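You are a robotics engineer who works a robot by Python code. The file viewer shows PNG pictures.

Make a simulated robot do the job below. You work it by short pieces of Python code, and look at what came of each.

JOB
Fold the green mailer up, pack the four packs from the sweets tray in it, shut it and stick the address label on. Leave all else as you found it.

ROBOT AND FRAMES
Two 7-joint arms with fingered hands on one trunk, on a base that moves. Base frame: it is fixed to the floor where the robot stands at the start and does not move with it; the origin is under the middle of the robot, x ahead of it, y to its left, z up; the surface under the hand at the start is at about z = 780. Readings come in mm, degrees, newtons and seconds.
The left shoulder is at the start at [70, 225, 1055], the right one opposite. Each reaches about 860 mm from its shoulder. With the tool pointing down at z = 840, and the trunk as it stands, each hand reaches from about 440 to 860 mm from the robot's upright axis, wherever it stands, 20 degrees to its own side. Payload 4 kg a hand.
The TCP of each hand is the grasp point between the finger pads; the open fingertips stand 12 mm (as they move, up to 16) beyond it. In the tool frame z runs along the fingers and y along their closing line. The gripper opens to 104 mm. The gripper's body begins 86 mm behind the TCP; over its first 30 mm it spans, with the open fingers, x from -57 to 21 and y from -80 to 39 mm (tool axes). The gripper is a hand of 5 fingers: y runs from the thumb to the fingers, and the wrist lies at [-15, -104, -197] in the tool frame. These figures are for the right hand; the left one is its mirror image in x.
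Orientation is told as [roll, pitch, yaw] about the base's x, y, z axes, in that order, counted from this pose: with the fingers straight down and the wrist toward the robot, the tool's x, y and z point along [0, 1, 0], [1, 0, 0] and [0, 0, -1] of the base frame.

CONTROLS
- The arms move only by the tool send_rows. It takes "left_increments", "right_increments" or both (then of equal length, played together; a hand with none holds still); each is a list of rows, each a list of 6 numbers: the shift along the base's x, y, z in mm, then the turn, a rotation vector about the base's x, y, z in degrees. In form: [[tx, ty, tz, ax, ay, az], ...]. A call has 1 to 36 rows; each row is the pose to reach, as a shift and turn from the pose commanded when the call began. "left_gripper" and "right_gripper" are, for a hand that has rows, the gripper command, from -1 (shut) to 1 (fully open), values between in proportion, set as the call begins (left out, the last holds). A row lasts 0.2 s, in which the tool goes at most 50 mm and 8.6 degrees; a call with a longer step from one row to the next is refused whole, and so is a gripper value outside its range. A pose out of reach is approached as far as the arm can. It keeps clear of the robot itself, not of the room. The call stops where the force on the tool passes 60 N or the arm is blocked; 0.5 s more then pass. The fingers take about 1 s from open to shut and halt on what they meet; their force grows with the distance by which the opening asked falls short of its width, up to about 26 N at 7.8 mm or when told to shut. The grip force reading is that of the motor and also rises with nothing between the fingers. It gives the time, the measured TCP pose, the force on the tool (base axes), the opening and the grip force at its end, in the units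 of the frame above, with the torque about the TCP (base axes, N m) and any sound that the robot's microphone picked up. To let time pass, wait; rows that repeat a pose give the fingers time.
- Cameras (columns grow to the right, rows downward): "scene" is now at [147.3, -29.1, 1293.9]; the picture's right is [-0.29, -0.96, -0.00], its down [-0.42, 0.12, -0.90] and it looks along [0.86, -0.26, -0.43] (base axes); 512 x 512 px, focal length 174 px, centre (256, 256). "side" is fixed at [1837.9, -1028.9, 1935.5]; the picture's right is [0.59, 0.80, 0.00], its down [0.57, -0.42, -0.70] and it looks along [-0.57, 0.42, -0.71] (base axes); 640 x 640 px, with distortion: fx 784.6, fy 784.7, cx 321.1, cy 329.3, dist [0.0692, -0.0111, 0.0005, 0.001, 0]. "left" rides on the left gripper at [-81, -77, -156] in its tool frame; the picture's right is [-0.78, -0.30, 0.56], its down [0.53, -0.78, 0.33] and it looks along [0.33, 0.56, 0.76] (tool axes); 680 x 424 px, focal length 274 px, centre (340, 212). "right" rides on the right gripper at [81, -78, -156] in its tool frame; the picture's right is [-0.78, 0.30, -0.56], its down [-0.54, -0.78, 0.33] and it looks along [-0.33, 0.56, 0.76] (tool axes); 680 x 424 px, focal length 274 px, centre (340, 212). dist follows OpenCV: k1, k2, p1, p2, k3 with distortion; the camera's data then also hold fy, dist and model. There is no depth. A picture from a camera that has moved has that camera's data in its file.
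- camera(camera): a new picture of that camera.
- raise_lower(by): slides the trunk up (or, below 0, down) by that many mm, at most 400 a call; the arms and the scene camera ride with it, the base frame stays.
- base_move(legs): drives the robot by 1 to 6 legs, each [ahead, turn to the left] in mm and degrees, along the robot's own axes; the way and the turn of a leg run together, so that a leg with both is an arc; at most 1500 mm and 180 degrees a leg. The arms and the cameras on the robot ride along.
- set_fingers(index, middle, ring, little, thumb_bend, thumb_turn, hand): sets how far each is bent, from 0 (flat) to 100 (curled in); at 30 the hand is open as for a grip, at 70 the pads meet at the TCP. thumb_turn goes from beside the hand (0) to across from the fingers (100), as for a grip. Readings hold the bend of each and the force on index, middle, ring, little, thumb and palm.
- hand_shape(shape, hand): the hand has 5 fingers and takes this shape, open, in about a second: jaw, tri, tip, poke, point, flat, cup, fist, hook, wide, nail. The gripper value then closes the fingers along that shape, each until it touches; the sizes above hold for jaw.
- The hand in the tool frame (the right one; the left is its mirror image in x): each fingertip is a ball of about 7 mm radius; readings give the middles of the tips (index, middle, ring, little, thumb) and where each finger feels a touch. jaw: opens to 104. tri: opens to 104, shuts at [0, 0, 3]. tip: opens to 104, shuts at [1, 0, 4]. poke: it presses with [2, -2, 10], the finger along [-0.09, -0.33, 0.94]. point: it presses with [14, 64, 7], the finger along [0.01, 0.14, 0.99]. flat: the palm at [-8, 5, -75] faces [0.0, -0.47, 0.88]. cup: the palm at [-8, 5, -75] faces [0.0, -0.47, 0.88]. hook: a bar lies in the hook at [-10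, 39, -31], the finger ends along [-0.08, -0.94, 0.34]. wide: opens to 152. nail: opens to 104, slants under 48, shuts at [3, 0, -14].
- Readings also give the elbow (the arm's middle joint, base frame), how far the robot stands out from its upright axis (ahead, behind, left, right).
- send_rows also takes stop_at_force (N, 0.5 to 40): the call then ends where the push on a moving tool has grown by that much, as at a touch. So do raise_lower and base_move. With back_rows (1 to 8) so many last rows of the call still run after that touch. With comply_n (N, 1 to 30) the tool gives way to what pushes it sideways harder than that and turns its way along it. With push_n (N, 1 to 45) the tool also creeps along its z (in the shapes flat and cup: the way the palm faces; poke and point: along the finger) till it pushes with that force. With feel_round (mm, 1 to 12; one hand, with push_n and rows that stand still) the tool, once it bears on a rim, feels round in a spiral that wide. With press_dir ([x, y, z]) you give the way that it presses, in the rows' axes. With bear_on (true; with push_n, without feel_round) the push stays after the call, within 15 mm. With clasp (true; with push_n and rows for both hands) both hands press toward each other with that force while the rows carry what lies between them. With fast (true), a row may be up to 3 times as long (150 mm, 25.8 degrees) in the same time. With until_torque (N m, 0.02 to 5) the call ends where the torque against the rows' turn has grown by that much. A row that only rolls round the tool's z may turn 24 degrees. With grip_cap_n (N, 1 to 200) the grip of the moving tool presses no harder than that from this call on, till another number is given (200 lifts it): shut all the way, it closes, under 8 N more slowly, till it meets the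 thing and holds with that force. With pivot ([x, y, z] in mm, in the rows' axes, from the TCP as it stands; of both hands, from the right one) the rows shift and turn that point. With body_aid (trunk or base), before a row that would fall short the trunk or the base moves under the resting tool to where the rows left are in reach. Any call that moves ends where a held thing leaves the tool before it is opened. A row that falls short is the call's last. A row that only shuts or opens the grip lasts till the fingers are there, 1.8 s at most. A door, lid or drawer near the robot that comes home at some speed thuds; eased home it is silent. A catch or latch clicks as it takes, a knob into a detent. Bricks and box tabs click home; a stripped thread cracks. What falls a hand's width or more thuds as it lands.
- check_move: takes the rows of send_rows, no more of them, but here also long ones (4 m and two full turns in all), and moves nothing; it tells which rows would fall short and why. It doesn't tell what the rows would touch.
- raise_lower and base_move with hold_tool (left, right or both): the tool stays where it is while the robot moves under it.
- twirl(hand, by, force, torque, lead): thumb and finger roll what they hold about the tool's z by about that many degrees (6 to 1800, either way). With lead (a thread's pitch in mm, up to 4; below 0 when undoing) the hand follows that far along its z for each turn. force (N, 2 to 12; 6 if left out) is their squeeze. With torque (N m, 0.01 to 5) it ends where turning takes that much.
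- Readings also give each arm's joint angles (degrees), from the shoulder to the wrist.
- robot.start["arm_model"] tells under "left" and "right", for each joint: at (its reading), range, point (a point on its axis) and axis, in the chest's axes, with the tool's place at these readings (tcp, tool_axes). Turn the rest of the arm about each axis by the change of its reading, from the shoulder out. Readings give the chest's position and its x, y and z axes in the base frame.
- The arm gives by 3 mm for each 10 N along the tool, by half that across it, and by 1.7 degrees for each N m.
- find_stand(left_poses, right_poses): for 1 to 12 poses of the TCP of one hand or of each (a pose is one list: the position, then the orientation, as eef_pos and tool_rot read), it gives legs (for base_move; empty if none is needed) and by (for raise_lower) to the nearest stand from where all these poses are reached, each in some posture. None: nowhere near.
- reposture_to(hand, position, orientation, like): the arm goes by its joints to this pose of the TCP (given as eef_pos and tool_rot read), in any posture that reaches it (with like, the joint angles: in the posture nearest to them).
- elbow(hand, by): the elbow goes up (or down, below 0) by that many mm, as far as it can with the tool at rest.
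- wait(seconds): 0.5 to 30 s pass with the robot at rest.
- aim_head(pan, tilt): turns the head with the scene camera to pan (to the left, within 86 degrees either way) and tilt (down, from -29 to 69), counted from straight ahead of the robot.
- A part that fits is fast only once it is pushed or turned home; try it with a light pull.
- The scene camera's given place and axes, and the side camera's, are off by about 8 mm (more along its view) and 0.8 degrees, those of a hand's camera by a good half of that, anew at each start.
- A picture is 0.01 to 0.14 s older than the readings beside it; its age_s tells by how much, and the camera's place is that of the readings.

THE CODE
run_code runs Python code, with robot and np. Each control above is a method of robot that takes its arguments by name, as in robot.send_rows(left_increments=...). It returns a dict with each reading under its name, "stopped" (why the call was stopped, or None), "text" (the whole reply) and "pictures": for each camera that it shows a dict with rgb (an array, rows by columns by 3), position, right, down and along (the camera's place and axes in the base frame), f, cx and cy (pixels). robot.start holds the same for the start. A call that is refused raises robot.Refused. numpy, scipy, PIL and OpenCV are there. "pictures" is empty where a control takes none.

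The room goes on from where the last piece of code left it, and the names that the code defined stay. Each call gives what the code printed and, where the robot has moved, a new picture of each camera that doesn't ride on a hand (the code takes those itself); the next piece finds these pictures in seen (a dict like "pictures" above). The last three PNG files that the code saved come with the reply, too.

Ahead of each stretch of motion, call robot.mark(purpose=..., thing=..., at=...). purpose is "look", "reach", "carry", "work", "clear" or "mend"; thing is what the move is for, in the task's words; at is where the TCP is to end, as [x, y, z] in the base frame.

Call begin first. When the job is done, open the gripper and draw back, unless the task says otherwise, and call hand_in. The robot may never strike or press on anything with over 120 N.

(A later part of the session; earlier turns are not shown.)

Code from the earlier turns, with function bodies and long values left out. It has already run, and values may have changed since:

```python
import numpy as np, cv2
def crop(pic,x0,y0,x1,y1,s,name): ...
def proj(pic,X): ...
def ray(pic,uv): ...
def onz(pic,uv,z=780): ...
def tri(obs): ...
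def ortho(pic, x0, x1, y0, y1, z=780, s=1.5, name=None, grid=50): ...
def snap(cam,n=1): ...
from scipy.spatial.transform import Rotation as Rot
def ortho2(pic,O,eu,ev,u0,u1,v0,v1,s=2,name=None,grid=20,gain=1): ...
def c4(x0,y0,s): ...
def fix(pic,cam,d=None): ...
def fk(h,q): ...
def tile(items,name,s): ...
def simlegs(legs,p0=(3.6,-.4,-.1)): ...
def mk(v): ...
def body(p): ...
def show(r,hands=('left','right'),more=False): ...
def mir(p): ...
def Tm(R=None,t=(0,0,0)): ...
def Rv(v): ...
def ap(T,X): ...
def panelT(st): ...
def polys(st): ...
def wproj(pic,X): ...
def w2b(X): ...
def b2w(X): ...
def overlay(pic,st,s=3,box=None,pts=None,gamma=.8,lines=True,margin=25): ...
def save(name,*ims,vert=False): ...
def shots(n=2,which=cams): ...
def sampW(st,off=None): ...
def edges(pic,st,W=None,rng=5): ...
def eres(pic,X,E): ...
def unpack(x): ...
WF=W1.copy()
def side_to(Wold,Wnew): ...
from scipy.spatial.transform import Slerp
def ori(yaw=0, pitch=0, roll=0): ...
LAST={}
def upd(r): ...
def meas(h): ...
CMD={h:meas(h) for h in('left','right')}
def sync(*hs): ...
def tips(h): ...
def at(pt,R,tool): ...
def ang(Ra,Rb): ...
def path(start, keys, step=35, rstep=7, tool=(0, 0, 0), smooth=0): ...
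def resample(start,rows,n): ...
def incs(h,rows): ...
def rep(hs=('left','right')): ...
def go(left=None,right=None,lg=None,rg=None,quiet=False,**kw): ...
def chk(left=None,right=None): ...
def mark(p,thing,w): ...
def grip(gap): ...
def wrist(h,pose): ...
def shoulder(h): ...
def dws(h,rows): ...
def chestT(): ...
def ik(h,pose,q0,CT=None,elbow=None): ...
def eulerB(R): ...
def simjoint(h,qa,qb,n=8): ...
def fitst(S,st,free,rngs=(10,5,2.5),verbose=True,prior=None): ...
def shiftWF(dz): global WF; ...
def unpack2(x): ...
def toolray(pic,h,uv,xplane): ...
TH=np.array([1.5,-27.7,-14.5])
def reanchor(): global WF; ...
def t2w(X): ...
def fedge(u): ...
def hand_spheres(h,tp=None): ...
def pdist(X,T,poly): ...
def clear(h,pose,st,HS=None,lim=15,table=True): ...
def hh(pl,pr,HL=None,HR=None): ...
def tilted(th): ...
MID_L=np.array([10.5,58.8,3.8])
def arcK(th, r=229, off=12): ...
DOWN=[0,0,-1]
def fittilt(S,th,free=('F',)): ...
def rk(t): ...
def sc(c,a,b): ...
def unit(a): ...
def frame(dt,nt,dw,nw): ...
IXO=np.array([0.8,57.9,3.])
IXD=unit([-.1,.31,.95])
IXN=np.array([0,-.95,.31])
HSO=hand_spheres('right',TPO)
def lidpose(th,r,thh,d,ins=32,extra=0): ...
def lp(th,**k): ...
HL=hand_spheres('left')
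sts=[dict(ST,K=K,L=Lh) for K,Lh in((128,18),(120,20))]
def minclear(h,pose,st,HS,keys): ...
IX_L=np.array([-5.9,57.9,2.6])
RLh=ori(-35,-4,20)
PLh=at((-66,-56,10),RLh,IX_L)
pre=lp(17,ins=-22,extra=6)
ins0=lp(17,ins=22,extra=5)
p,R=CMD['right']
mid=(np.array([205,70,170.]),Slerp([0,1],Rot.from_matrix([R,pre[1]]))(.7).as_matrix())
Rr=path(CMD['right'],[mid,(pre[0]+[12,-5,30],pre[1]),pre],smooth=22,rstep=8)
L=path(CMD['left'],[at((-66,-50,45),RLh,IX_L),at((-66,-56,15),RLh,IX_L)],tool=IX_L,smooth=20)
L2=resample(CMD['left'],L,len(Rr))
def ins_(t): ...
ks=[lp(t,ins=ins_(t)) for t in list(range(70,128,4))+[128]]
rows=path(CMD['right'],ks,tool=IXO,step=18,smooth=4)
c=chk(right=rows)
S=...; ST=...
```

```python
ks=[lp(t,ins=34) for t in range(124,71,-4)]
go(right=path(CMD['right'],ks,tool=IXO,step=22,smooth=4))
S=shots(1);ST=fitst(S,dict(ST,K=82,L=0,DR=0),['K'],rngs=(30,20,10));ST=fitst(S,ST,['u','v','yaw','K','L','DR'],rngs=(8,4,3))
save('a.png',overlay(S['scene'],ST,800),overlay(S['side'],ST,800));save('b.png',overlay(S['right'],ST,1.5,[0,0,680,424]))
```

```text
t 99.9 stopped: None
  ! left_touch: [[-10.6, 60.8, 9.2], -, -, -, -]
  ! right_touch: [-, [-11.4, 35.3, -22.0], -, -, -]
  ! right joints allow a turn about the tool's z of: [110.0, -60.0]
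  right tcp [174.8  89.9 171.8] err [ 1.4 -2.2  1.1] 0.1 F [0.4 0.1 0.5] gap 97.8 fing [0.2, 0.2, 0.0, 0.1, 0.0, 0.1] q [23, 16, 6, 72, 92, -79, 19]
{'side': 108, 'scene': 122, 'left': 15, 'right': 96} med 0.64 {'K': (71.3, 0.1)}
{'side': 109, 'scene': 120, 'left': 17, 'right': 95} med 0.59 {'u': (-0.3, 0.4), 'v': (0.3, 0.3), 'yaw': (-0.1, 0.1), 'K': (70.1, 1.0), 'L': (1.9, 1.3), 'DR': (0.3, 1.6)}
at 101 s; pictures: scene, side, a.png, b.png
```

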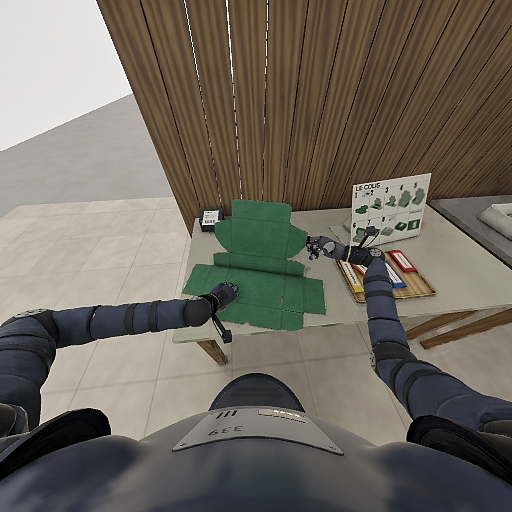

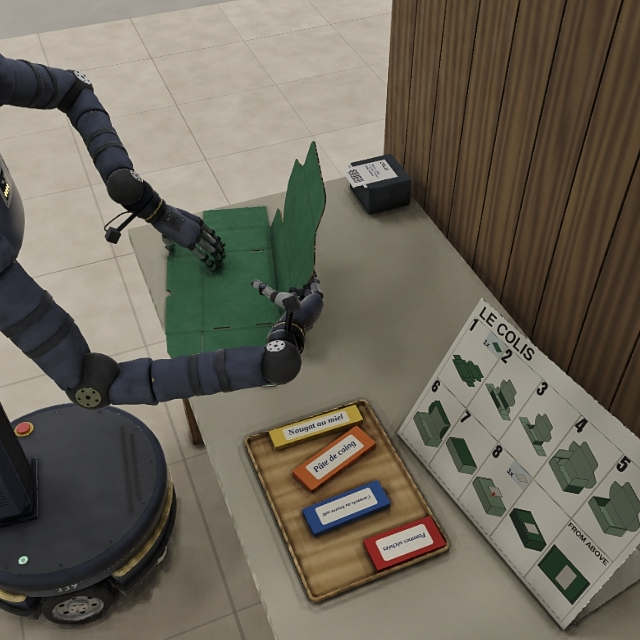

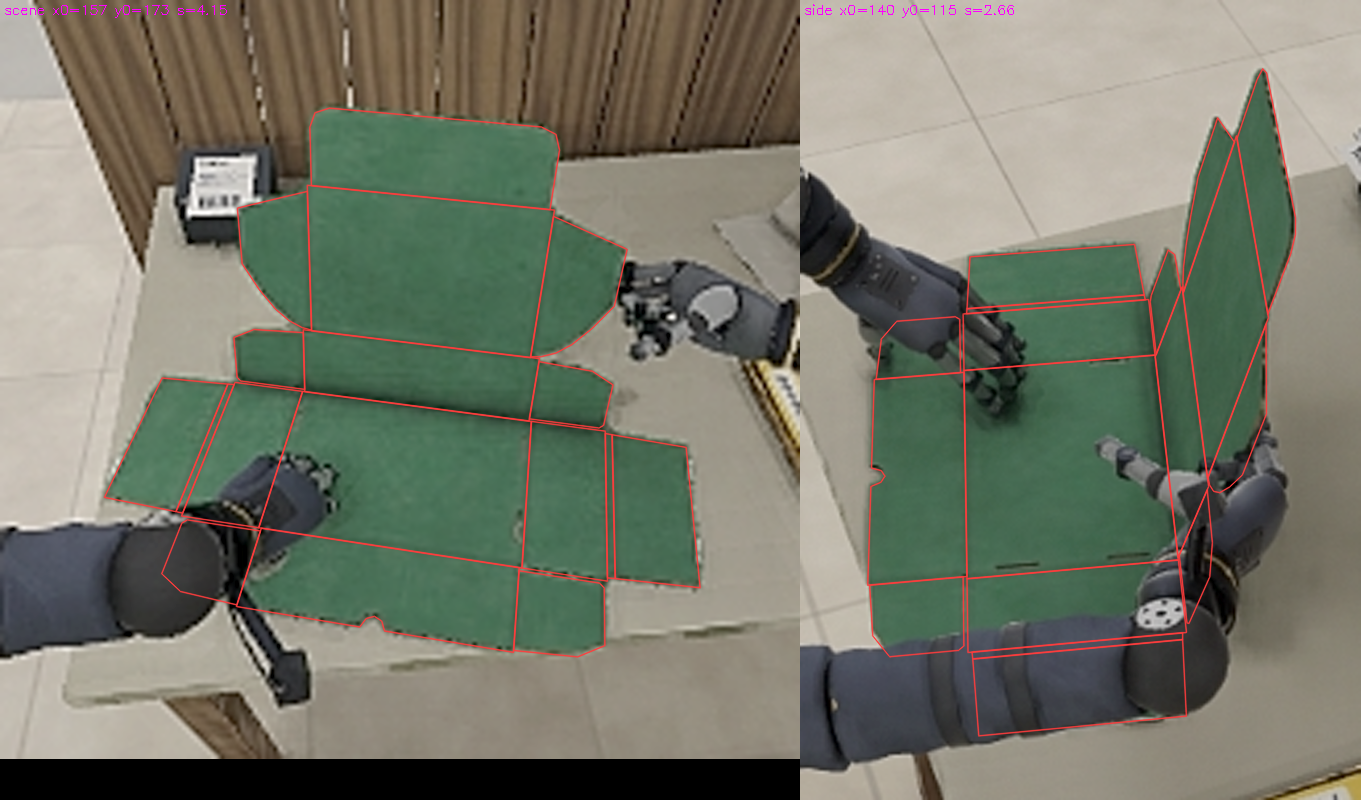

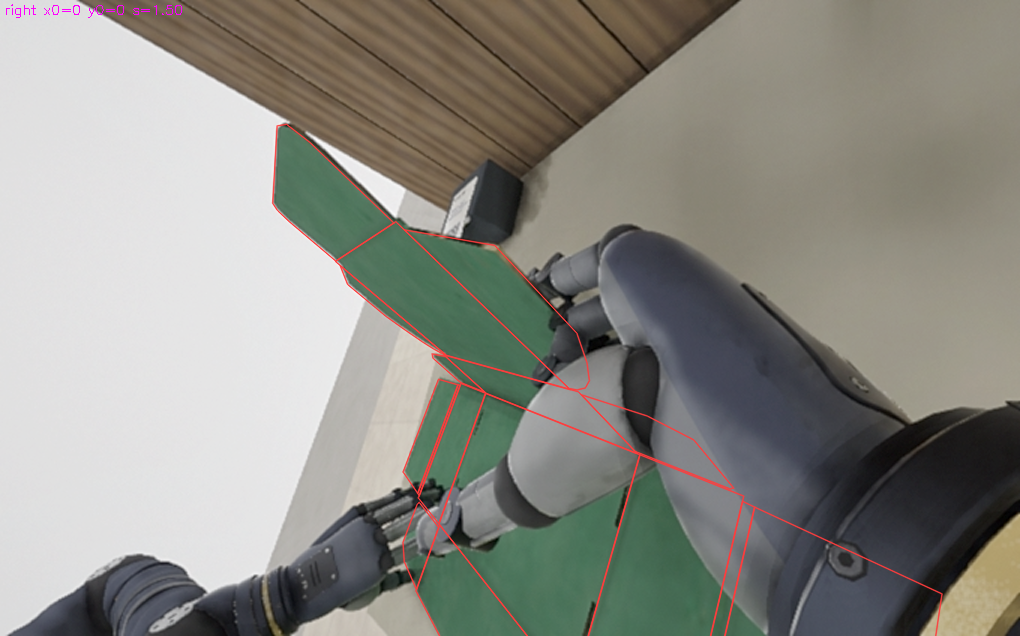

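```python
RLi=ori(-35,-4,0);PLi=at((-246,-30,10),RLi,MID_L)
for K,Lh in((120,9),(140,9),(152,9)): print(K,round(minclear('left',PLi,dict(ST,K=K,L=Lh),HL,('L','T','DL','KL','K'))))
def lp2(th,r,ut,thh,d):
    a=np.radians(th);n=np.array([0,-np.sin(a),np.cos(a)]);e=np.array([0,np.cos(a),np.sin(a)]);b=np.radians(thh)
    return at(np.array([ut,82,3.])+r*e-n*10.5,frame(IXD,IXN,unit(d),[0,-np.sin(b),np.cos(b)]),IXO)
KQ=[(80,172,152,84,(-.95,-.22,-.18)),(100,166,152,94,(-.94,-.18,-.27)),(125,160,148,104,(-.88,-.08,-.46)),(145,152,140,112,(-.78,0,-.62)),(160,145,132,118,(-.7,.03,-.71))]
def lq(th):
    t=[x[0] for x in KQ];f=lambda j:np.interp(th,t,[x[j] for x in KQ]);return lp2(th,f(1),f(2),f(3),[np.interp(th,t,[x[4][i] for x in KQ]) for i in range(3)])
for th in(80,100,115,125,135,145,152,158):
    Lh=min(9,(th-70)*.2);pose=lq(th);print(th,dws('right',[pose]),clear('right',pose,dict(ST,K=th-Lh*.5,L=Lh,DR=1),HSO,lim=12))
print('end of table at v=-30',t2w([[-274,-217,0],[-345,335,0]]).round())
```

```text
120 70
140 41
152 40
80 [557] {('index_tip', 'DR'): 1, ('middle', 'DR'): 8, ('index', 'DR'): 8, ('ring', 'DR'): 10}
100 [501] {('index_tip', 'DR'): 2, ('middle', 'DR'): 8, ('index', 'DR'): 9, ('ring', 'DR'): 11}
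115 [453] {('index_tip', 'DR'): 2, ('middle', 'DR'): 6, ('ring', 'DR'): 10, ('index', 'DR'): 10}
125 [427] {('index_tip', 'DR'): 1, ('middle', 'DR'): 4, ('ring', 'DR'): 10, ('index', 'DR'): 11}
135 [405] {('index_tip', 'DR'): 1, ('middle', 'DR'): 1, ('ring', 'DR'): 6, ('middle_tip', 'DR'): 6}
145 [388] {('middle', 'DR'): -2, ('middle_tip', 'DR'): 0, ('index_tip', 'DR'): 1, ('ring', 'DR'): 4}
152 [383] {('middle', 'DR'): -3, ('middle_tip', 'DR'): -2, ('index_tip', 'DR'): 0, ('ring', 'DR'): 2}
158 [381] {('index_tip', 'DR'): 0, ('middle', 'DR'): 1, ('ring', 'DR'): 2, ('middle_tip', 'DR'): 2, ('ring_tip', 'DR'): 8}
end of table at v=-30 [[-235. -255.    2.]
 [-383.  281.    2.]]
at 101 s; pictures: none, as the robot has not moved
```

```python
KQ=[(80,172,152,84,(-.95,-.22,-.18)),(100,166,152,94,(-.93,-.2,-.28)),(125,160,150,106,(-.84,-.2,-.5)),(145,152,147,116,(-.66,-.2,-.72)),(160,145,144,122,(-.55,-.16,-.82))]
for th in(115,125,135,145,152,158):
    Lh=min(9,(th-70)*.2);pose=lq(th);print(th,dws('right',[pose]),clear('right',pose,dict(ST,K=th-Lh*.5,L=Lh,DR=1),HSO,lim=12))
rows=path(CMD['right'],[lq(t) for t in list(range(80,156,5))+[157]],tool=IXO,step=24,smooth=4)
pl,Rl=CMD['left']
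L=path(CMD['left'],[(pl+[-8,0,32],Rl),at((-240,-32,42),RLi,MID_L),at((-246,-30,21),RLi,MID_L)],smooth=12,step=35)
c=chk(L+[L[-1]]*len(rows),[CMD['right']]*len(L)+rows)
if 'every row' in c['text']:
    mark('work','back wall of the green mailer',rows[-1][0])
    go(L);sync('left');print(tips('left').round(1))
    go([CMD['left']]*6,push_n=18,bear_on=True,press_dir=DOWN);print(tips('left').round(1))
    S=shots(1);ST=fitst(S,ST,['u','v','yaw','K','L','DR'],rngs=(6,3))
    save('a.png',overlay(S['scene'],ST,800),overlay(S['side'],ST,800))
```

```text
115 [467] {('index_tip', 'DR'): 2, ('middle', 'DR'): 9}
125 [446] {('index_tip', 'DR'): 1, ('middle', 'DR'): 10}
135 [425] {('index_tip', 'DR'): 1, ('middle', 'DR'): 11}
145 [406] {('index_tip', 'DR'): 1}
152 [396] {('index_tip', 'DR'): 0}
158 [389] {('index_tip', 'DR'): 0}
check: every row is in reach
left fingertips at the last pose, as now bent (base frame): [[479.0, -372.0, 792.0], [476.0, -355.0, 790.0], [470.0, -339.0, 794.0], [463.0, -325.0, 813.0], [374.0, -413.0, 805.0]]
right fingertips at the last pose, as now bent (base frame): [[810.0, -565.0, 850.0], [854.0, -618.0, 890.0], [872.0, -620.0, 885.0], [885.0, -620.0, 883.0], [820.0, -680.0, 869.0]]
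t 105.3 stopped: None
  ! left joints allow a turn about the tool's z of: [170.0, -160.0]
  left tcp [-272.4  -84.9   22.1] err [-1.5 -1.  -6.8] 2.3 F [ 0.4 -0.8 -0.4] gap 96.8 fing [0.0, 0.0, 0.1, 0.0, 0.0, 0.0] q [58, 69, -90, 104, 74, -33, -7]
[[-234.4  -41.    12.7]
 [-248.1  -31.    11.7]
 [-260.6  -20.1   15.6]
 [-272.9  -11.3   35.2]
 [-306.4 -132.9   26.1]]
t 107.2 stopped: None
  ! left_mean force: [-2.29, -1.33, 14.13]
  ! left_touch: [-, [8.5, 58.3, 12.0], -, -, -]
  ! right_mean force: [0.12, 0.08, 0.18]
  ! left joints allow a turn about the tool's z of: [170.0, 0.0]
  left tcp [-271.8  -82.1   18.4] err [0. 0. 0.] 0.0 F [-2.1 -3.7 19.3] gap 96.2 fing [0.0, 18.7, 0.0, 0.1, 0.0, 0.0] q [57, 69, -90, 103, 75, -30, -8]
[[-233.8  -37.8   11.6]
 [-247.8  -29.2   11.2]
 [-260.1  -17.1   14.7]
 [-272.8   -9.1   34.3]
 [-305.7 -130.4   19.9]]
{'side': 126, 'scene': 133, 'left': 27, 'right': 105} med 0.61 {'u': (-1.9, 0.3), 'v': (-2.7, 0.3), 'yaw': (-1.0, 0.1), 'K': (69.1, 0.7), 'L': (0.2, 1.0), 'DR': (-1.3, 2.1)}
at 109 s; pictures: scene, side, a.png
```

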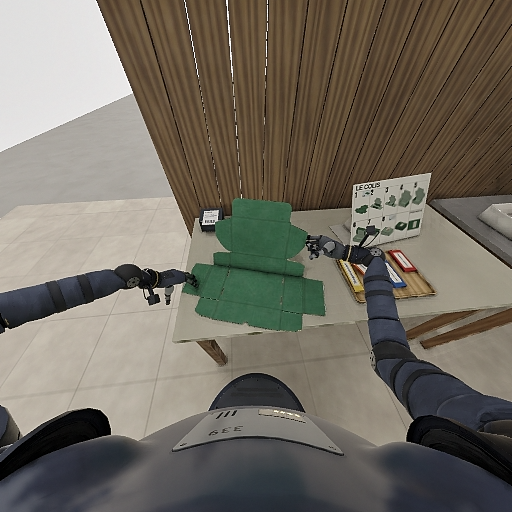

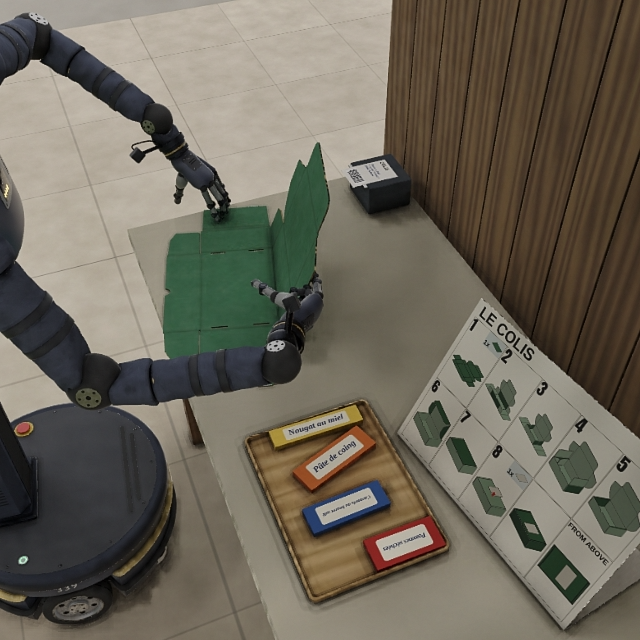

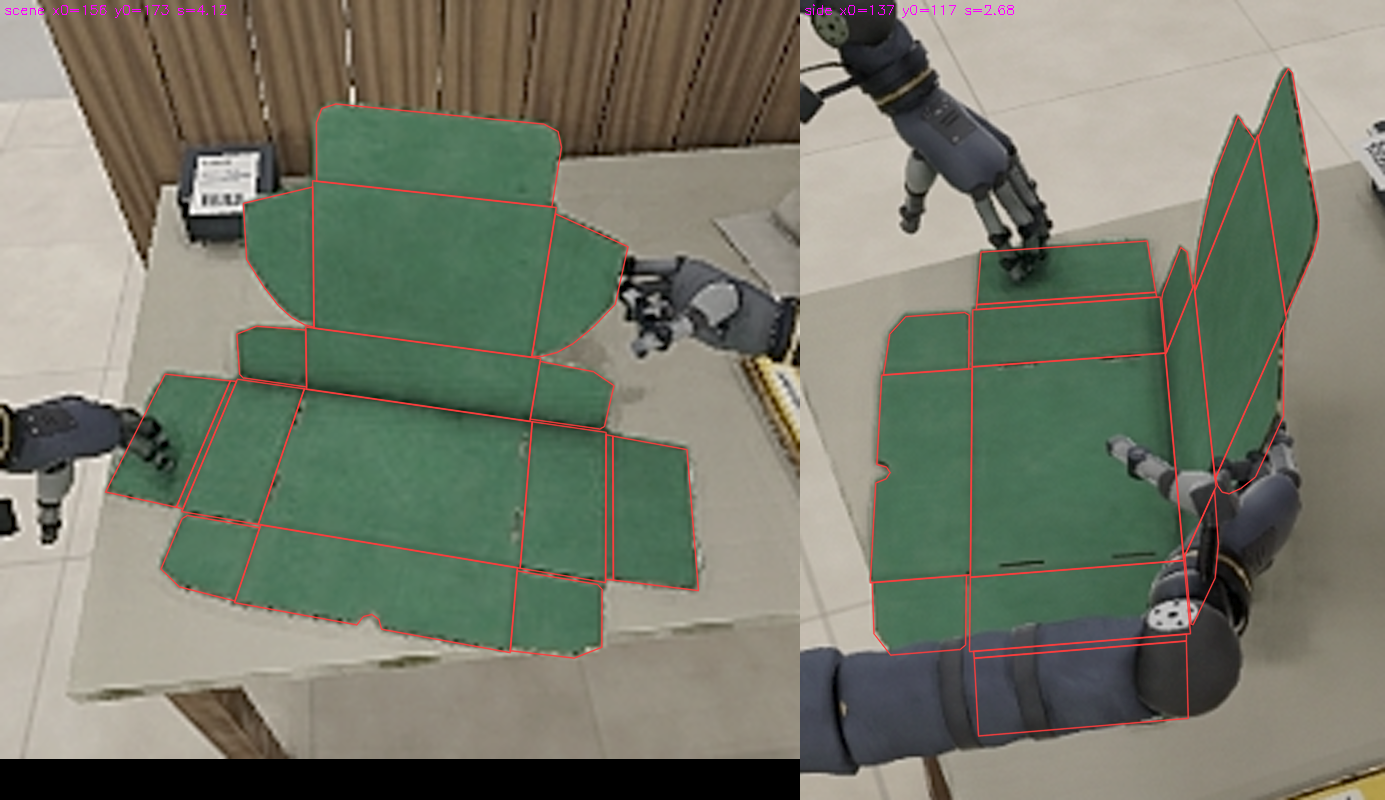

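```python
def press(h,n,F,d=None,bear=True,quiet=False):
    p0,Rc=CMD[h];d=np.array([0,0,-1.]) if d is None else unit(d)
    kw=dict(push_n=F,press_dir=(WF[:3,:3]@d).round(4).tolist())
    if bear:kw['bear_on']=True
    go(**{h:[CMD[h]]*n},quiet=quiet,**kw)
    f=-(WF[:3,:3].T@np.array(LAST[h+'_contact_force']))@d
    CMD[h]=(p0+d*((meas(h)[0]-p0)@d+.38*max(f,0)),Rc)
CMD['left']=(CMD['left'][0]-[0,0,7],CMD['left'][1])
reanchor()
rows=path(CMD['right'],[lq(t) for t in list(range(80,156,5))+[157]],tool=IXO,step=22,smooth=4)
go(right=rows)
S=shots(1);ST=fitst(S,dict(ST,K=151,L=9,DR=2),['K','L'],rngs=(14,8,4));ST=fitst(S,ST,['u','v','yaw','K','L'],rngs=(4,3))
save('a.png',overlay(S['scene'],ST,800),overlay(S['side'],ST,800));save('b.png',overlay(S['right'],ST,1.5,[0,0,680,424]))
```

```text
t 113.5 stopped: None
  ! left_touch: [-, [7.8, 63.5, 11.6], -, -, -]
  ! right_touch: [[-3.7, 55.3, 9.9], -, -, -, -]
  ! right joints allow a turn about the tool's z of: [150.0, -180.0]
  right tcp [181.  -93.7  83.4] err [1.8 0.3 3. ] 0.5 F [0.3 0.7 3.9] gap 88.7 fing [3.7, 0.0, 0.1, 0.0, 0.0, 0.0] q [-2, 26, -3, 115, 68, -82, 10]
{'side': 66, 'scene': 143, 'left': 5, 'right': 81} med 0.81 {'K': (140.4, 0.5), 'L': (25.2, 0.7)}
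{'side': 64, 'scene': 144, 'left': 6, 'right': 93} med 0.48 {'u': (0.9, 0.6), 'v': (-0.2, 0.3), 'yaw': (-1.6, 0.1), 'K': (141.8, 0.6), 'L': (23.4, 0.8)}
at 115 s; pictures: scene, side, a.png, b.png
```

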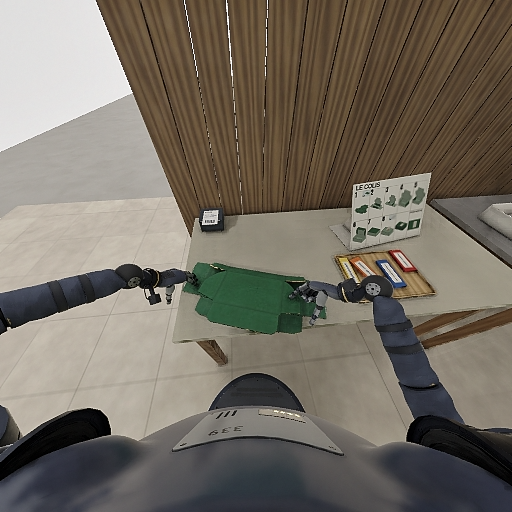

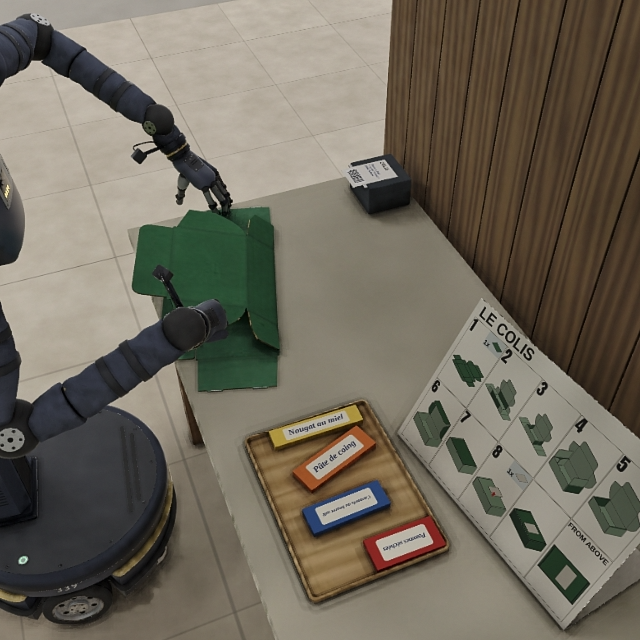

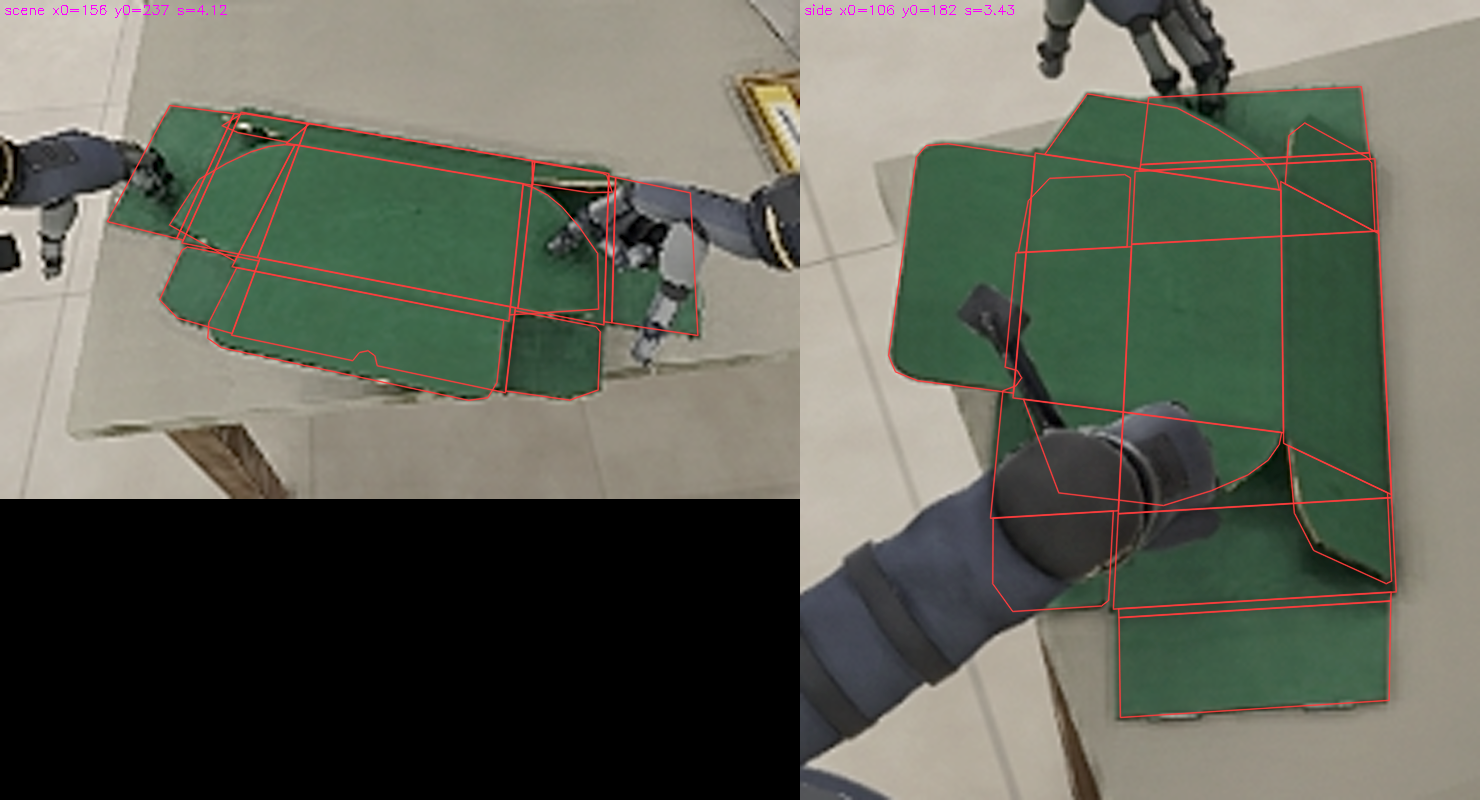

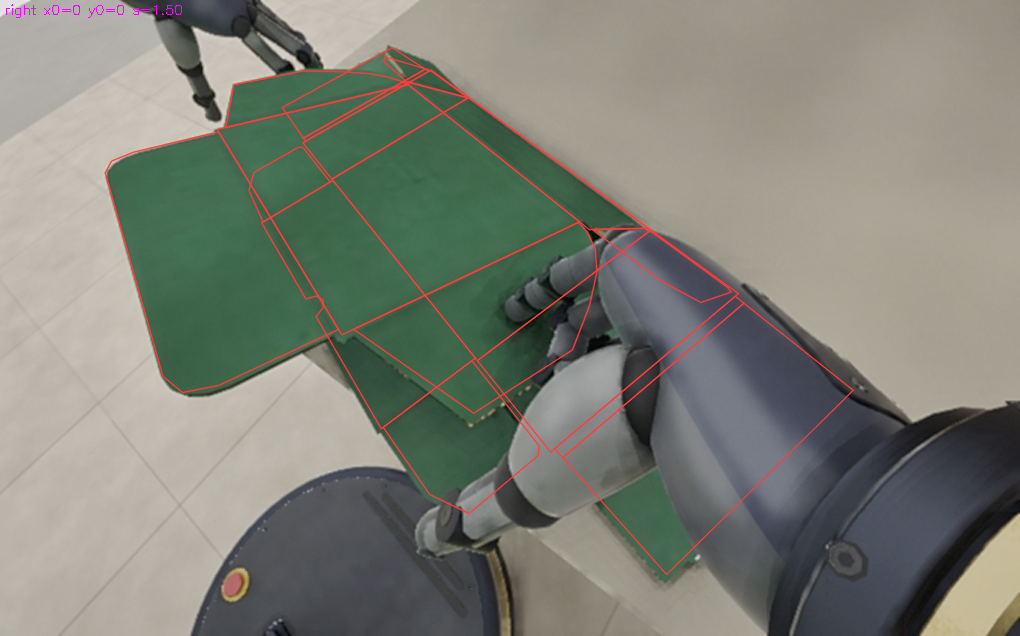

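```python
reanchor()
rows=path(CMD['right'],[lq(t) for t in range(150,79,-5)],tool=IXO,step=30,smooth=4)
go(right=rows)
S=shots(1);ST=fitst(S,dict(ST,K=84,L=8,DR=2),['K','L'],rngs=(20,14,8,4));ST=fitst(S,ST,['u','v','yaw','K','L','DR','DL','T'],rngs=(4,3))
save('a.png',overlay(S['scene'],ST,800),overlay(S['side'],ST,800));save('b.png',overlay(S['right'],ST,1.5,[0,0,680,424]))
```

```text
t 119.0 stopped: None
  ! left_touch: [-, [7.9, 62.0, 12.4], -, -, -]
  ! right joints allow a turn about the tool's z of: [110.0, -70.0]
  right tcp [185.   73.4 182.9] err [ 2.  -0.6  3.6] 0.3 F [-1.7 -0.6  1.1] gap 96.2 fing [0.1, 0.1, 0.0, 0.0, 0.1, 0.0] q [22, 19, 6, 73, 97, -85, 15]
{'side': 96, 'scene': 128, 'left': 29, 'right': 87} med 0.65 {'K': (76.6, 0.5), 'L': (12.5, 0.8)}
{'side': 94, 'scene': 127, 'left': 18, 'right': 89} med 0.39 {'u': (2.2, 0.4), 'v': (-1.8, 0.3), 'yaw': (-0.1, 0.1), 'K': (76.2, 0.8), 'L': (12.2, 1.1), 'DR': (1.3, 0.8), 'DL': (-0.7, 0.9), 'T': (1.0, 0.9)}
at 120 s; pictures: scene, side, a.png, b.png
```

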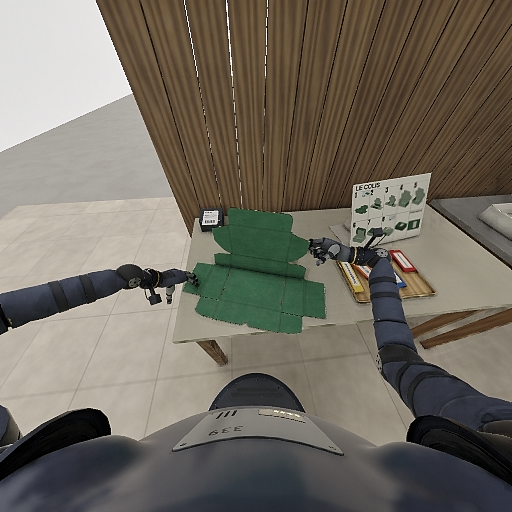

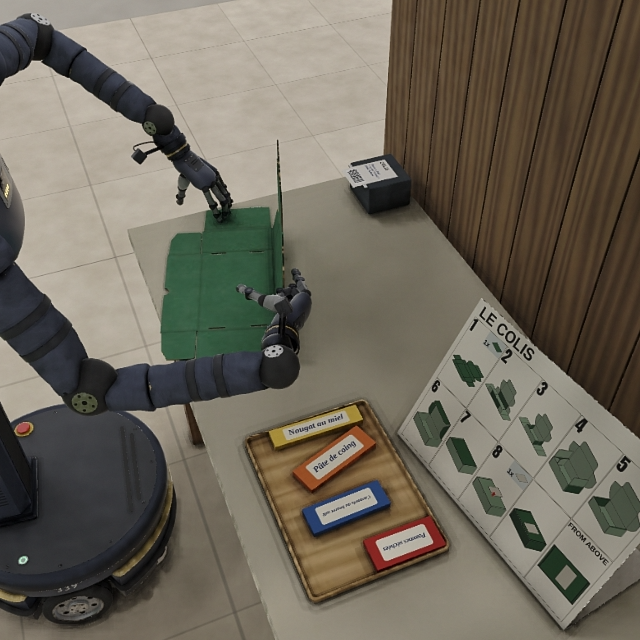

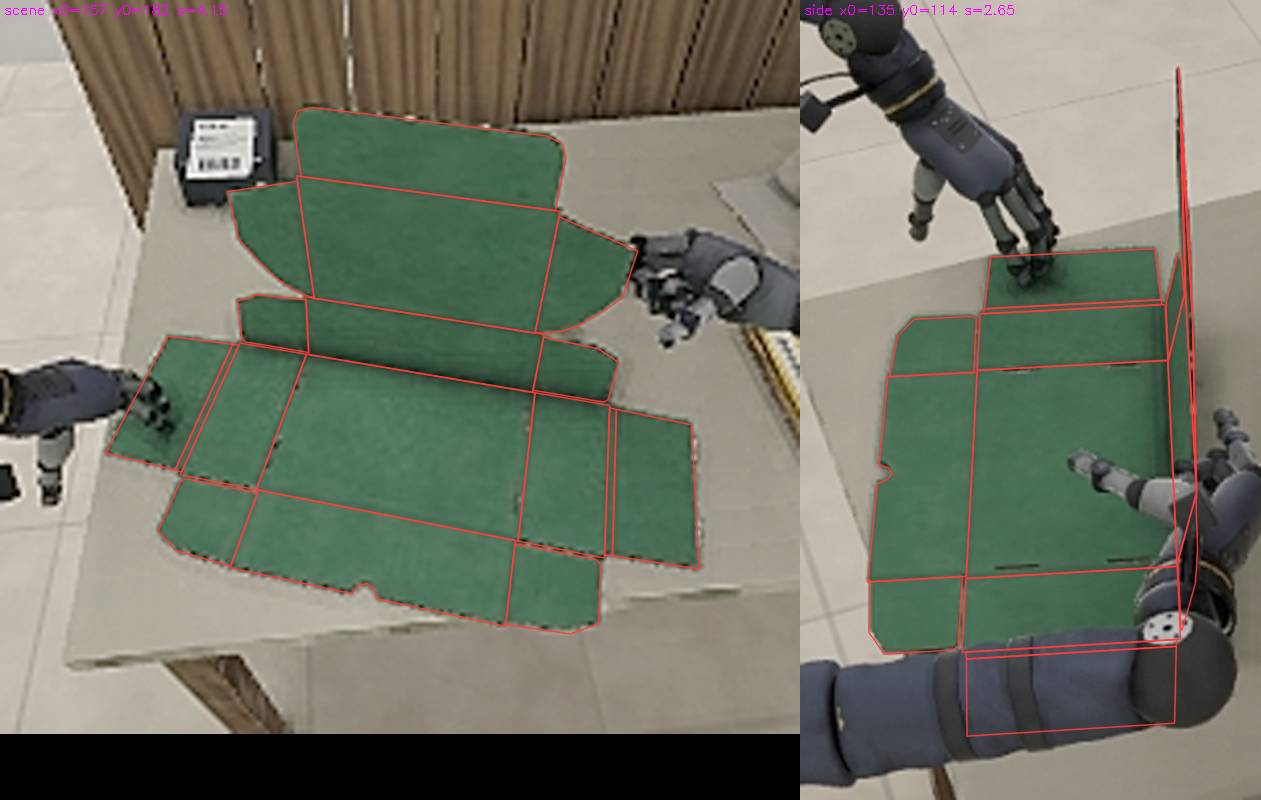

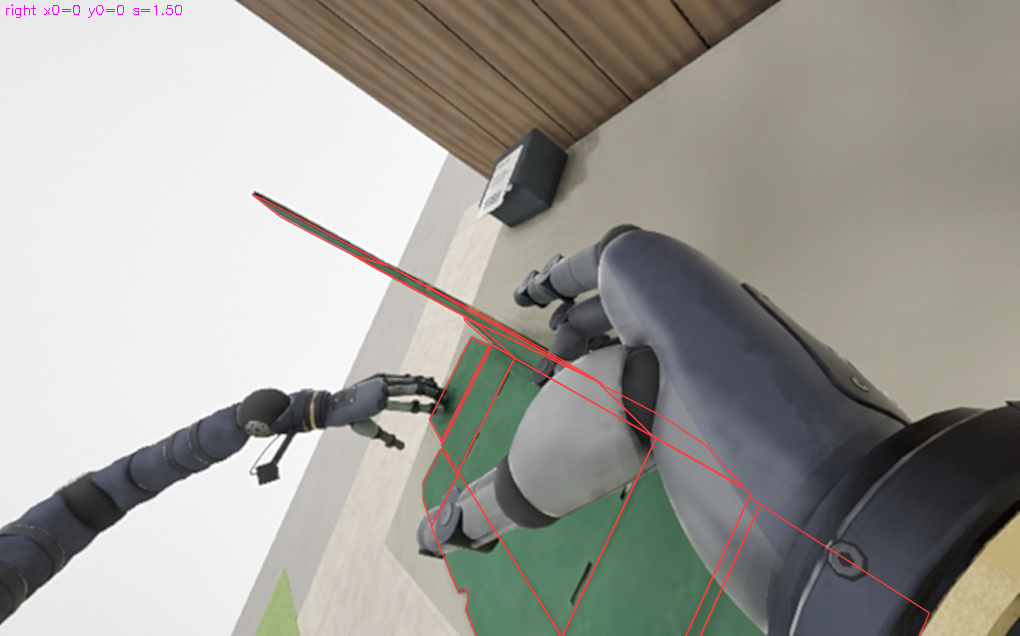

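```python
reanchor();ST.update(DR=0.,DL=0.,T=0.)
def over(st,pts):
    X=ap(panelT(st)['B'],np.c_[np.array(pts,float),np.zeros(len(pts))]);a,b,c=t2w([[-274,-217,0],[190,-160,0],[-345,335,0]])
    nf=unit([b[1]-a[1],-(b[0]-a[0]),0]);ne=unit([-(c[1]-a[1]),c[0]-a[0],0]);return [(p,int(round((x-a)@nf)),int(round((x-a)@ne))) for p,x in zip(pts,X)]
pts=[(100,-160),(177,-153),(285,-75),(-285,-75),(125,-82)]
print(over(ST,pts),shoulder('left'),shoulder('right'),t2w([[0,0,0]]))
for a in(-5,-7,-9):
    c=np.array([-170,30,0.]);t=c-Rv([0,0,a])@c;print(a,over(dict(ST,yaw=a,u=t[0],v=t[1]),pts))
```

```text
[((100, -160), 2, -340), ((177, -153), 19, -415), ((285, -75), -22, -542), ((-285, -75), -196, 0), ((125, -82), -64, -388)] [-121.8515009  -465.59015612  445.33023111] [ 320.31646663 -382.06516647  444.79023111] [[4.54564951 3.10652901 1.5       ]]
-5 [((100, -160), 19, -316), ((177, -153), 42, -390), ((285, -75), 12, -519), ((-285, -75), -208, 5), ((125, -82), -43, -369)]
-7 [((100, -160), 25, -306), ((177, -153), 51, -379), ((285, -75), 25, -510), ((-285, -75), -213, 7), ((125, -82), -36, -362)]
-9 [((100, -160), 30, -296), ((177, -153), 59, -368), ((285, -75), 38, -499), ((-285, -75), -219, 8), ((125, -82), -28, -354)]
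at 120 s; pictures: none, as the robot has not moved
```

```python
pl,Rl=CMD['left'];p,R=CMD['right'];t0=p+R@IXO;print(t0)
g=at(t0+[0,-88,-2],R,IXO);mark('work','green mailer',g[0])
Rr=[CMD['right']]+path(CMD['right'],[g],step=14)
L=[(pl+[0,0,20],Rl),(pl+[0,0,36],Rl)];L+=[L[-1]]*(len(Rr)-2)
go(L,Rr)
S=shots(1);st=fitst(S,dict(ST,K=94,L=15,yaw=-4,u=-2,v=-12),['u','v','yaw','K','L'],rngs=(20,14,8,4,3));ST=st;print(over(ST,pts))
save('a.png',overlay(S['scene'],ST,800),overlay(S['side'],ST,800))
```

```text
[149.59693648 124.30435603 170.56362765]
t 123.4 stopped: None
  ! left joints allow a turn about the tool's z of: [170.0, -160.0]
  ! right joints allow a turn about the tool's z of: [150.0, -90.0]
  left tcp [-270.   -92.4   42.7] err [-0.9 -2.7 -4.7] 2.4 F [-0.2  0.3 -0.1] gap 96.8 fing [0.1, 0.1, 0.0, 0.0, 0.0, 0.0] q [59, 70, -89, 106, 76, -36, -8]
  right tcp [179.6 -11.2 177.1] err [-1.1  0.6 -0.2] 0.2 F [ 0.4 -0.7 -1.5] gap 96.2 fing [0.3, 0.0, 0.1, 0.0, 0.0, 0.1] q [6, 18, 10, 94, 98, -82, 20]
{'side': 103, 'scene': 149, 'left': 39, 'right': 131} med 0.44 {'u': (-5.7, 0.3), 'v': (-17.0, 0.3), 'yaw': (-3.7, 0.1), 'K': (91.9, 0.4), 'L': (12.7, 0.5)}
[((100, -160), 20, -317), ((177, -153), 41, -391), ((285, -75), 8, -521), ((-285, -75), -200, 9), ((125, -82), -44, -369)]
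at 125 s; pictures: scene, side, a.png
```

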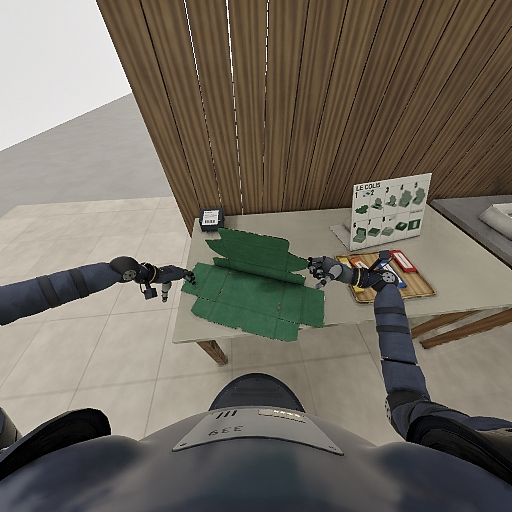

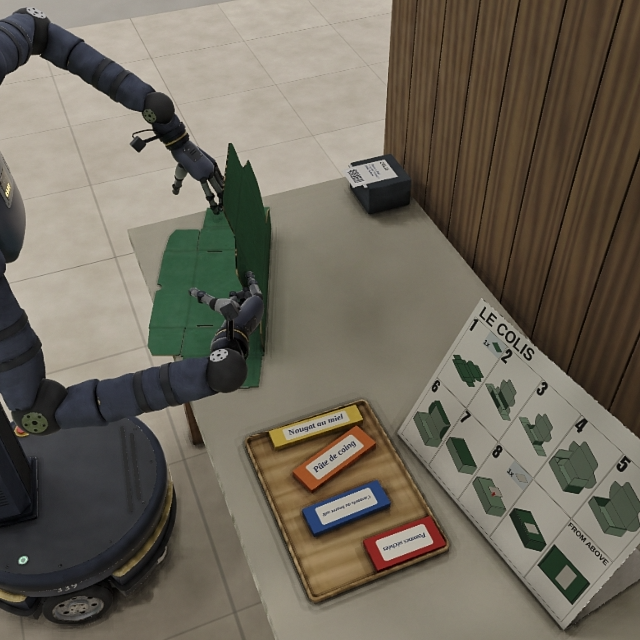

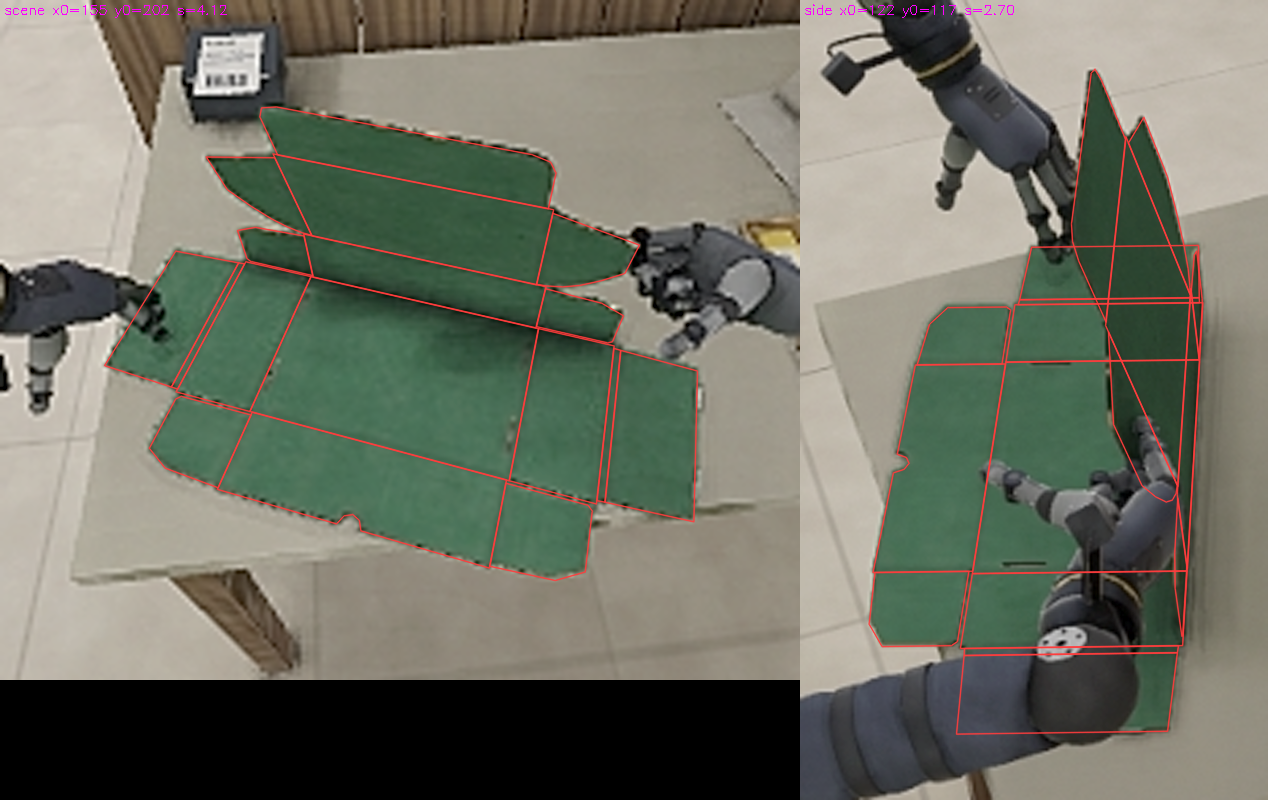

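```python
sync('left');p,R=CMD['right']
rows=path(CMD['right'],[(p+[-4,-20,-1],R)],step=10)
go(right=rows,quiet=True)
p,R=CMD['right'];mark('clear','green mailer',p+[55,58,0])
go(right=path(CMD['right'],[(p+[8,55,0],R),(p+[58,58,0],R)],step=22,smooth=8))
S=shots(2);ST=fitst(S,dict(ST,K=76,L=12,yaw=-6.3,u=-10,v=-29),['u','v','yaw','K','L'],rngs=(14,8,4,3));print(over(ST,pts))
save('a.png',overlay(S['scene'],ST,800),overlay(S['side'],ST,800))
reanchor();print(shoulder('left'),shoulder('right'),[(u,round(fedge(u))) for u in(60,100,123,250,285)])
```

```text
t 129.3 stopped: None
  ! right joints allow a turn about the tool's z of: [130.0, -70.0]
  right tcp [235.7  24.7 177.8] err [ 1.  -1.5  1.5] 0.2 F [-0.7  0.   0. ] gap 96.5 fing [0.0, 0.0, 0.0, 0.1, 0.1, 0.1] q [12, 23, 12, 82, 102, -88, 16]
{'side': 119, 'scene': 134, 'left': 39, 'right': 97} med 0.31 {'u': (-8.3, 0.3), 'v': (-23.8, 0.2), 'yaw': (-6.0, 0.1), 'K': (76.8, 0.3), 'L': (11.6, 0.4)}
[((100, -160), 26, -305), ((177, -153), 51, -378), ((285, -75), 23, -509), ((-285, -75), -206, 12), ((125, -82), -35, -360)]
[ -69.43489295 -449.31977155  444.48473111] [ 361.68529648 -320.38444796  444.43973111] [(60, -149), (100, -131), (123, -121), (250, -65), (285, -50)]
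at 132 s; pictures: scene, side, a.png
```

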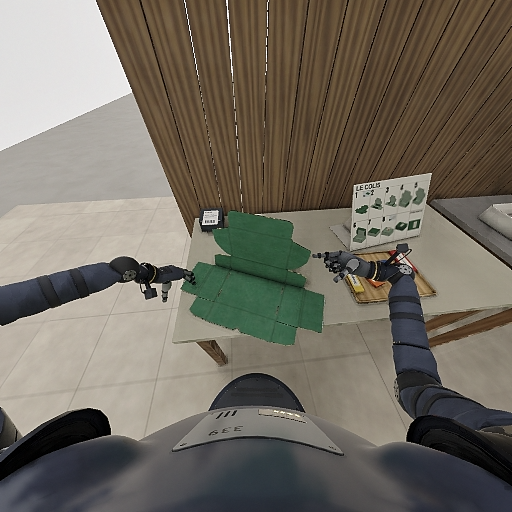

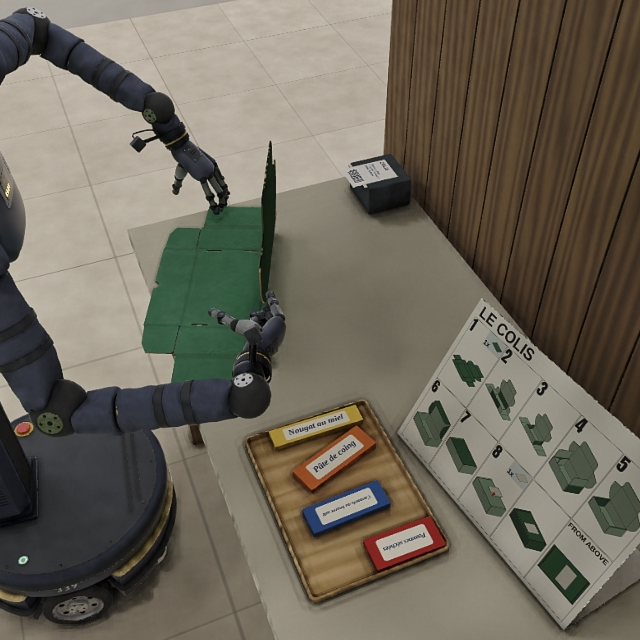

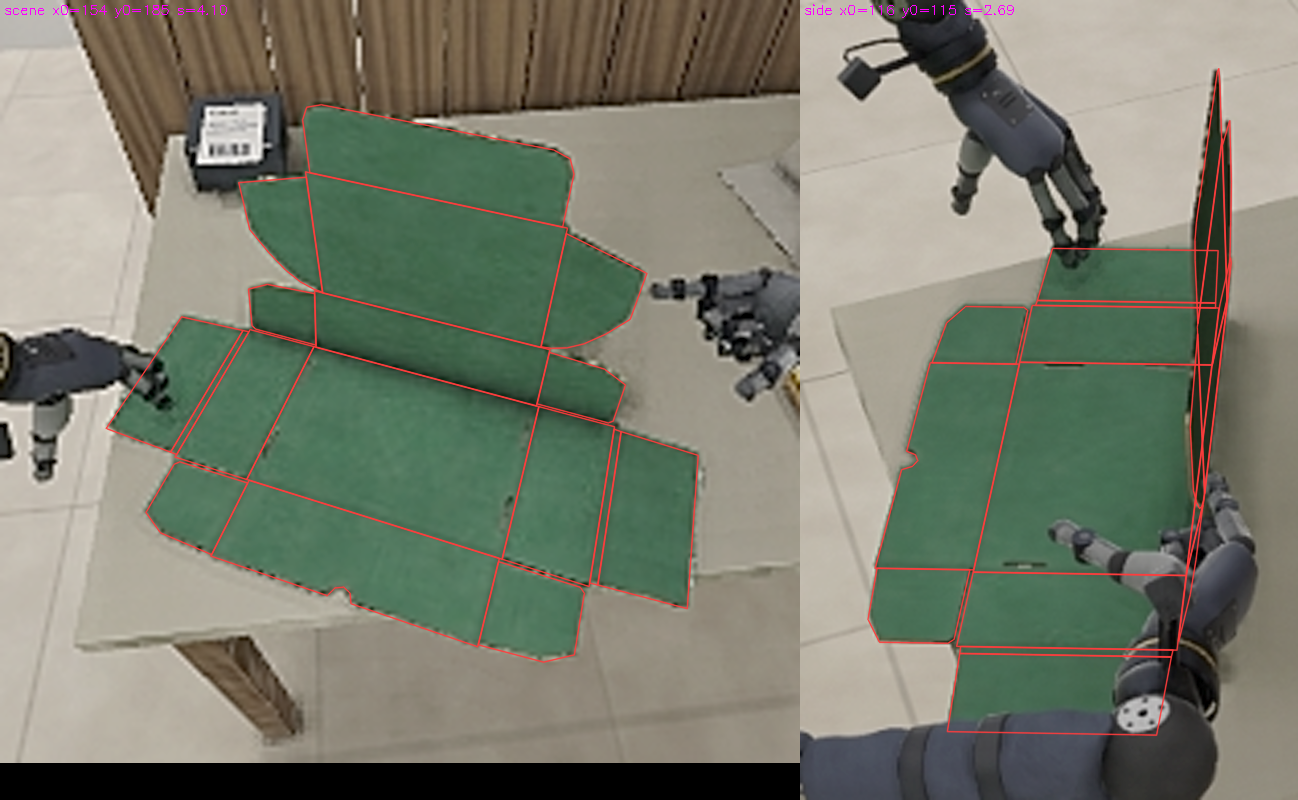

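```python
TPN=[[0.9,26.7,-12.9],[-9.3,-4.3,-47.4],[-24.4,-6.3,-55.3],[-35.7,-8.4,-61.2],[1.5,-27.7,-14.5]];HSN=hand_spheres('right',TPN)
RLb=ori(-88,-5);PLb=at((-22,14,10),RLb,MID_L)
def fp(th,r=66,u=106,off=11):
    a=np.radians(th);return at((u,-82-r*np.cos(a)-off*np.sin(a),3+r*np.sin(a)-off*np.cos(a)),ori(np.interp(th,[0,140],[12,8]),np.interp(th,[0,15,60,140],[31,28,12,-4])),TH)
for th in(0,20,45,70,90,115,139):
    st=dict(ST,F=th);pose=fp(th,r=np.interp(th,[0,140],[66,62]));print(th,dws('right',[pose]),clear('right',pose,st,HSN,lim=9),hh(PLb,pose,HL,HSN),{k:v for k,v in clear('left',PLb,st,HL,lim=14,table=False).items() if k[1]!='B'})
L=path(CMD['left'],[at((-150,-5,45),ori(-65,-5),MID_L),at((-22,14,36),RLb,MID_L),at((-22,14,16),RLb,MID_L)],tool=MID_L,smooth=15)
RR=ori(12,31);p,R=CMD['right']
Rr=path(CMD['right'],[(np.array([215,-70,130.]),Slerp([0,1],Rot.from_matrix([R,RR]))(.5).as_matrix()),at((112,-178,45),RR,TH),at((106,-178,-14),RR,TH)],smooth=22,rstep=8)
print([min(list(clear('left',q,ST,HL).values())+[15]) for q in L],[min(list(clear('right',q,ST,HSN).values())+[15]) for q in Rr],dws('right',Rr),dws('left',L))
c=chk(resample(CMD['left'],L,len(Rr))+[L[-1]]*14,Rr+[fp(t) for t in np.linspace(0,139,14)])
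```

```text
0 [394] {('thumb_tip', 'F'): 0, ('index_tip', 'F'): 9, ('thumb_tip', 'FR'): 9} (127, 'index', 'index') {('thumb_tip', 'OL'): 11}
20 [367] {('thumb_tip', 'F'): 1} (125, 'index', 'index') {('thumb_tip', 'OL'): 11}
45 [338] {('thumb_tip', 'F'): 1} (117, 'index', 'index') {('thumb_tip', 'OL'): 11}
70 [328] {('thumb_tip', 'F'): 0} (109, 'index', 'index') {('thumb_tip', 'OL'): 11}
90 [332] {('thumb_tip', 'F'): 0} (102, 'middle', 'index') {('thumb_tip', 'OL'): 11}
115 [351] {('thumb_tip', 'F'): 1} (93, 'ring', 'index') {('thumb_tip', 'OL'): 11}
139 [377] {('thumb_tip', 'F'): 0} (88, 'ring', 'index') {('index', 'F'): 10, ('thumb_tip', 'OL'): 11}
[15, 15, 15, 15, 15, 15, 15, 15, 15, 6] [15, 15, 15, 15, 15, 15, 15, 15, 15, 15, 15, 15, 15, 15, 3] [472 435 397 359 321 286 259 244 240 247 266 293 330 370 399] [428 437 448 459 471 481 487 494 505 519]
check: every row is in reach
left fingertips at the last pose, as now bent (base frame): [[666.0, -461.0, 796.0], [677.0, -448.0, 795.0], [688.0, -435.0, 799.0], [696.0, -422.0, 818.0], [576.0, -387.0, 807.0]]
right fingertips at the last pose, as now bent (base frame): [[788.0, -497.0, 812.0], [767.0, -550.0, 866.0], [779.0, -561.0, 874.0], [788.0, -567.0, 881.0], [729.0, -596.0, 822.0]]
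at 134 s; pictures: scene, side
```

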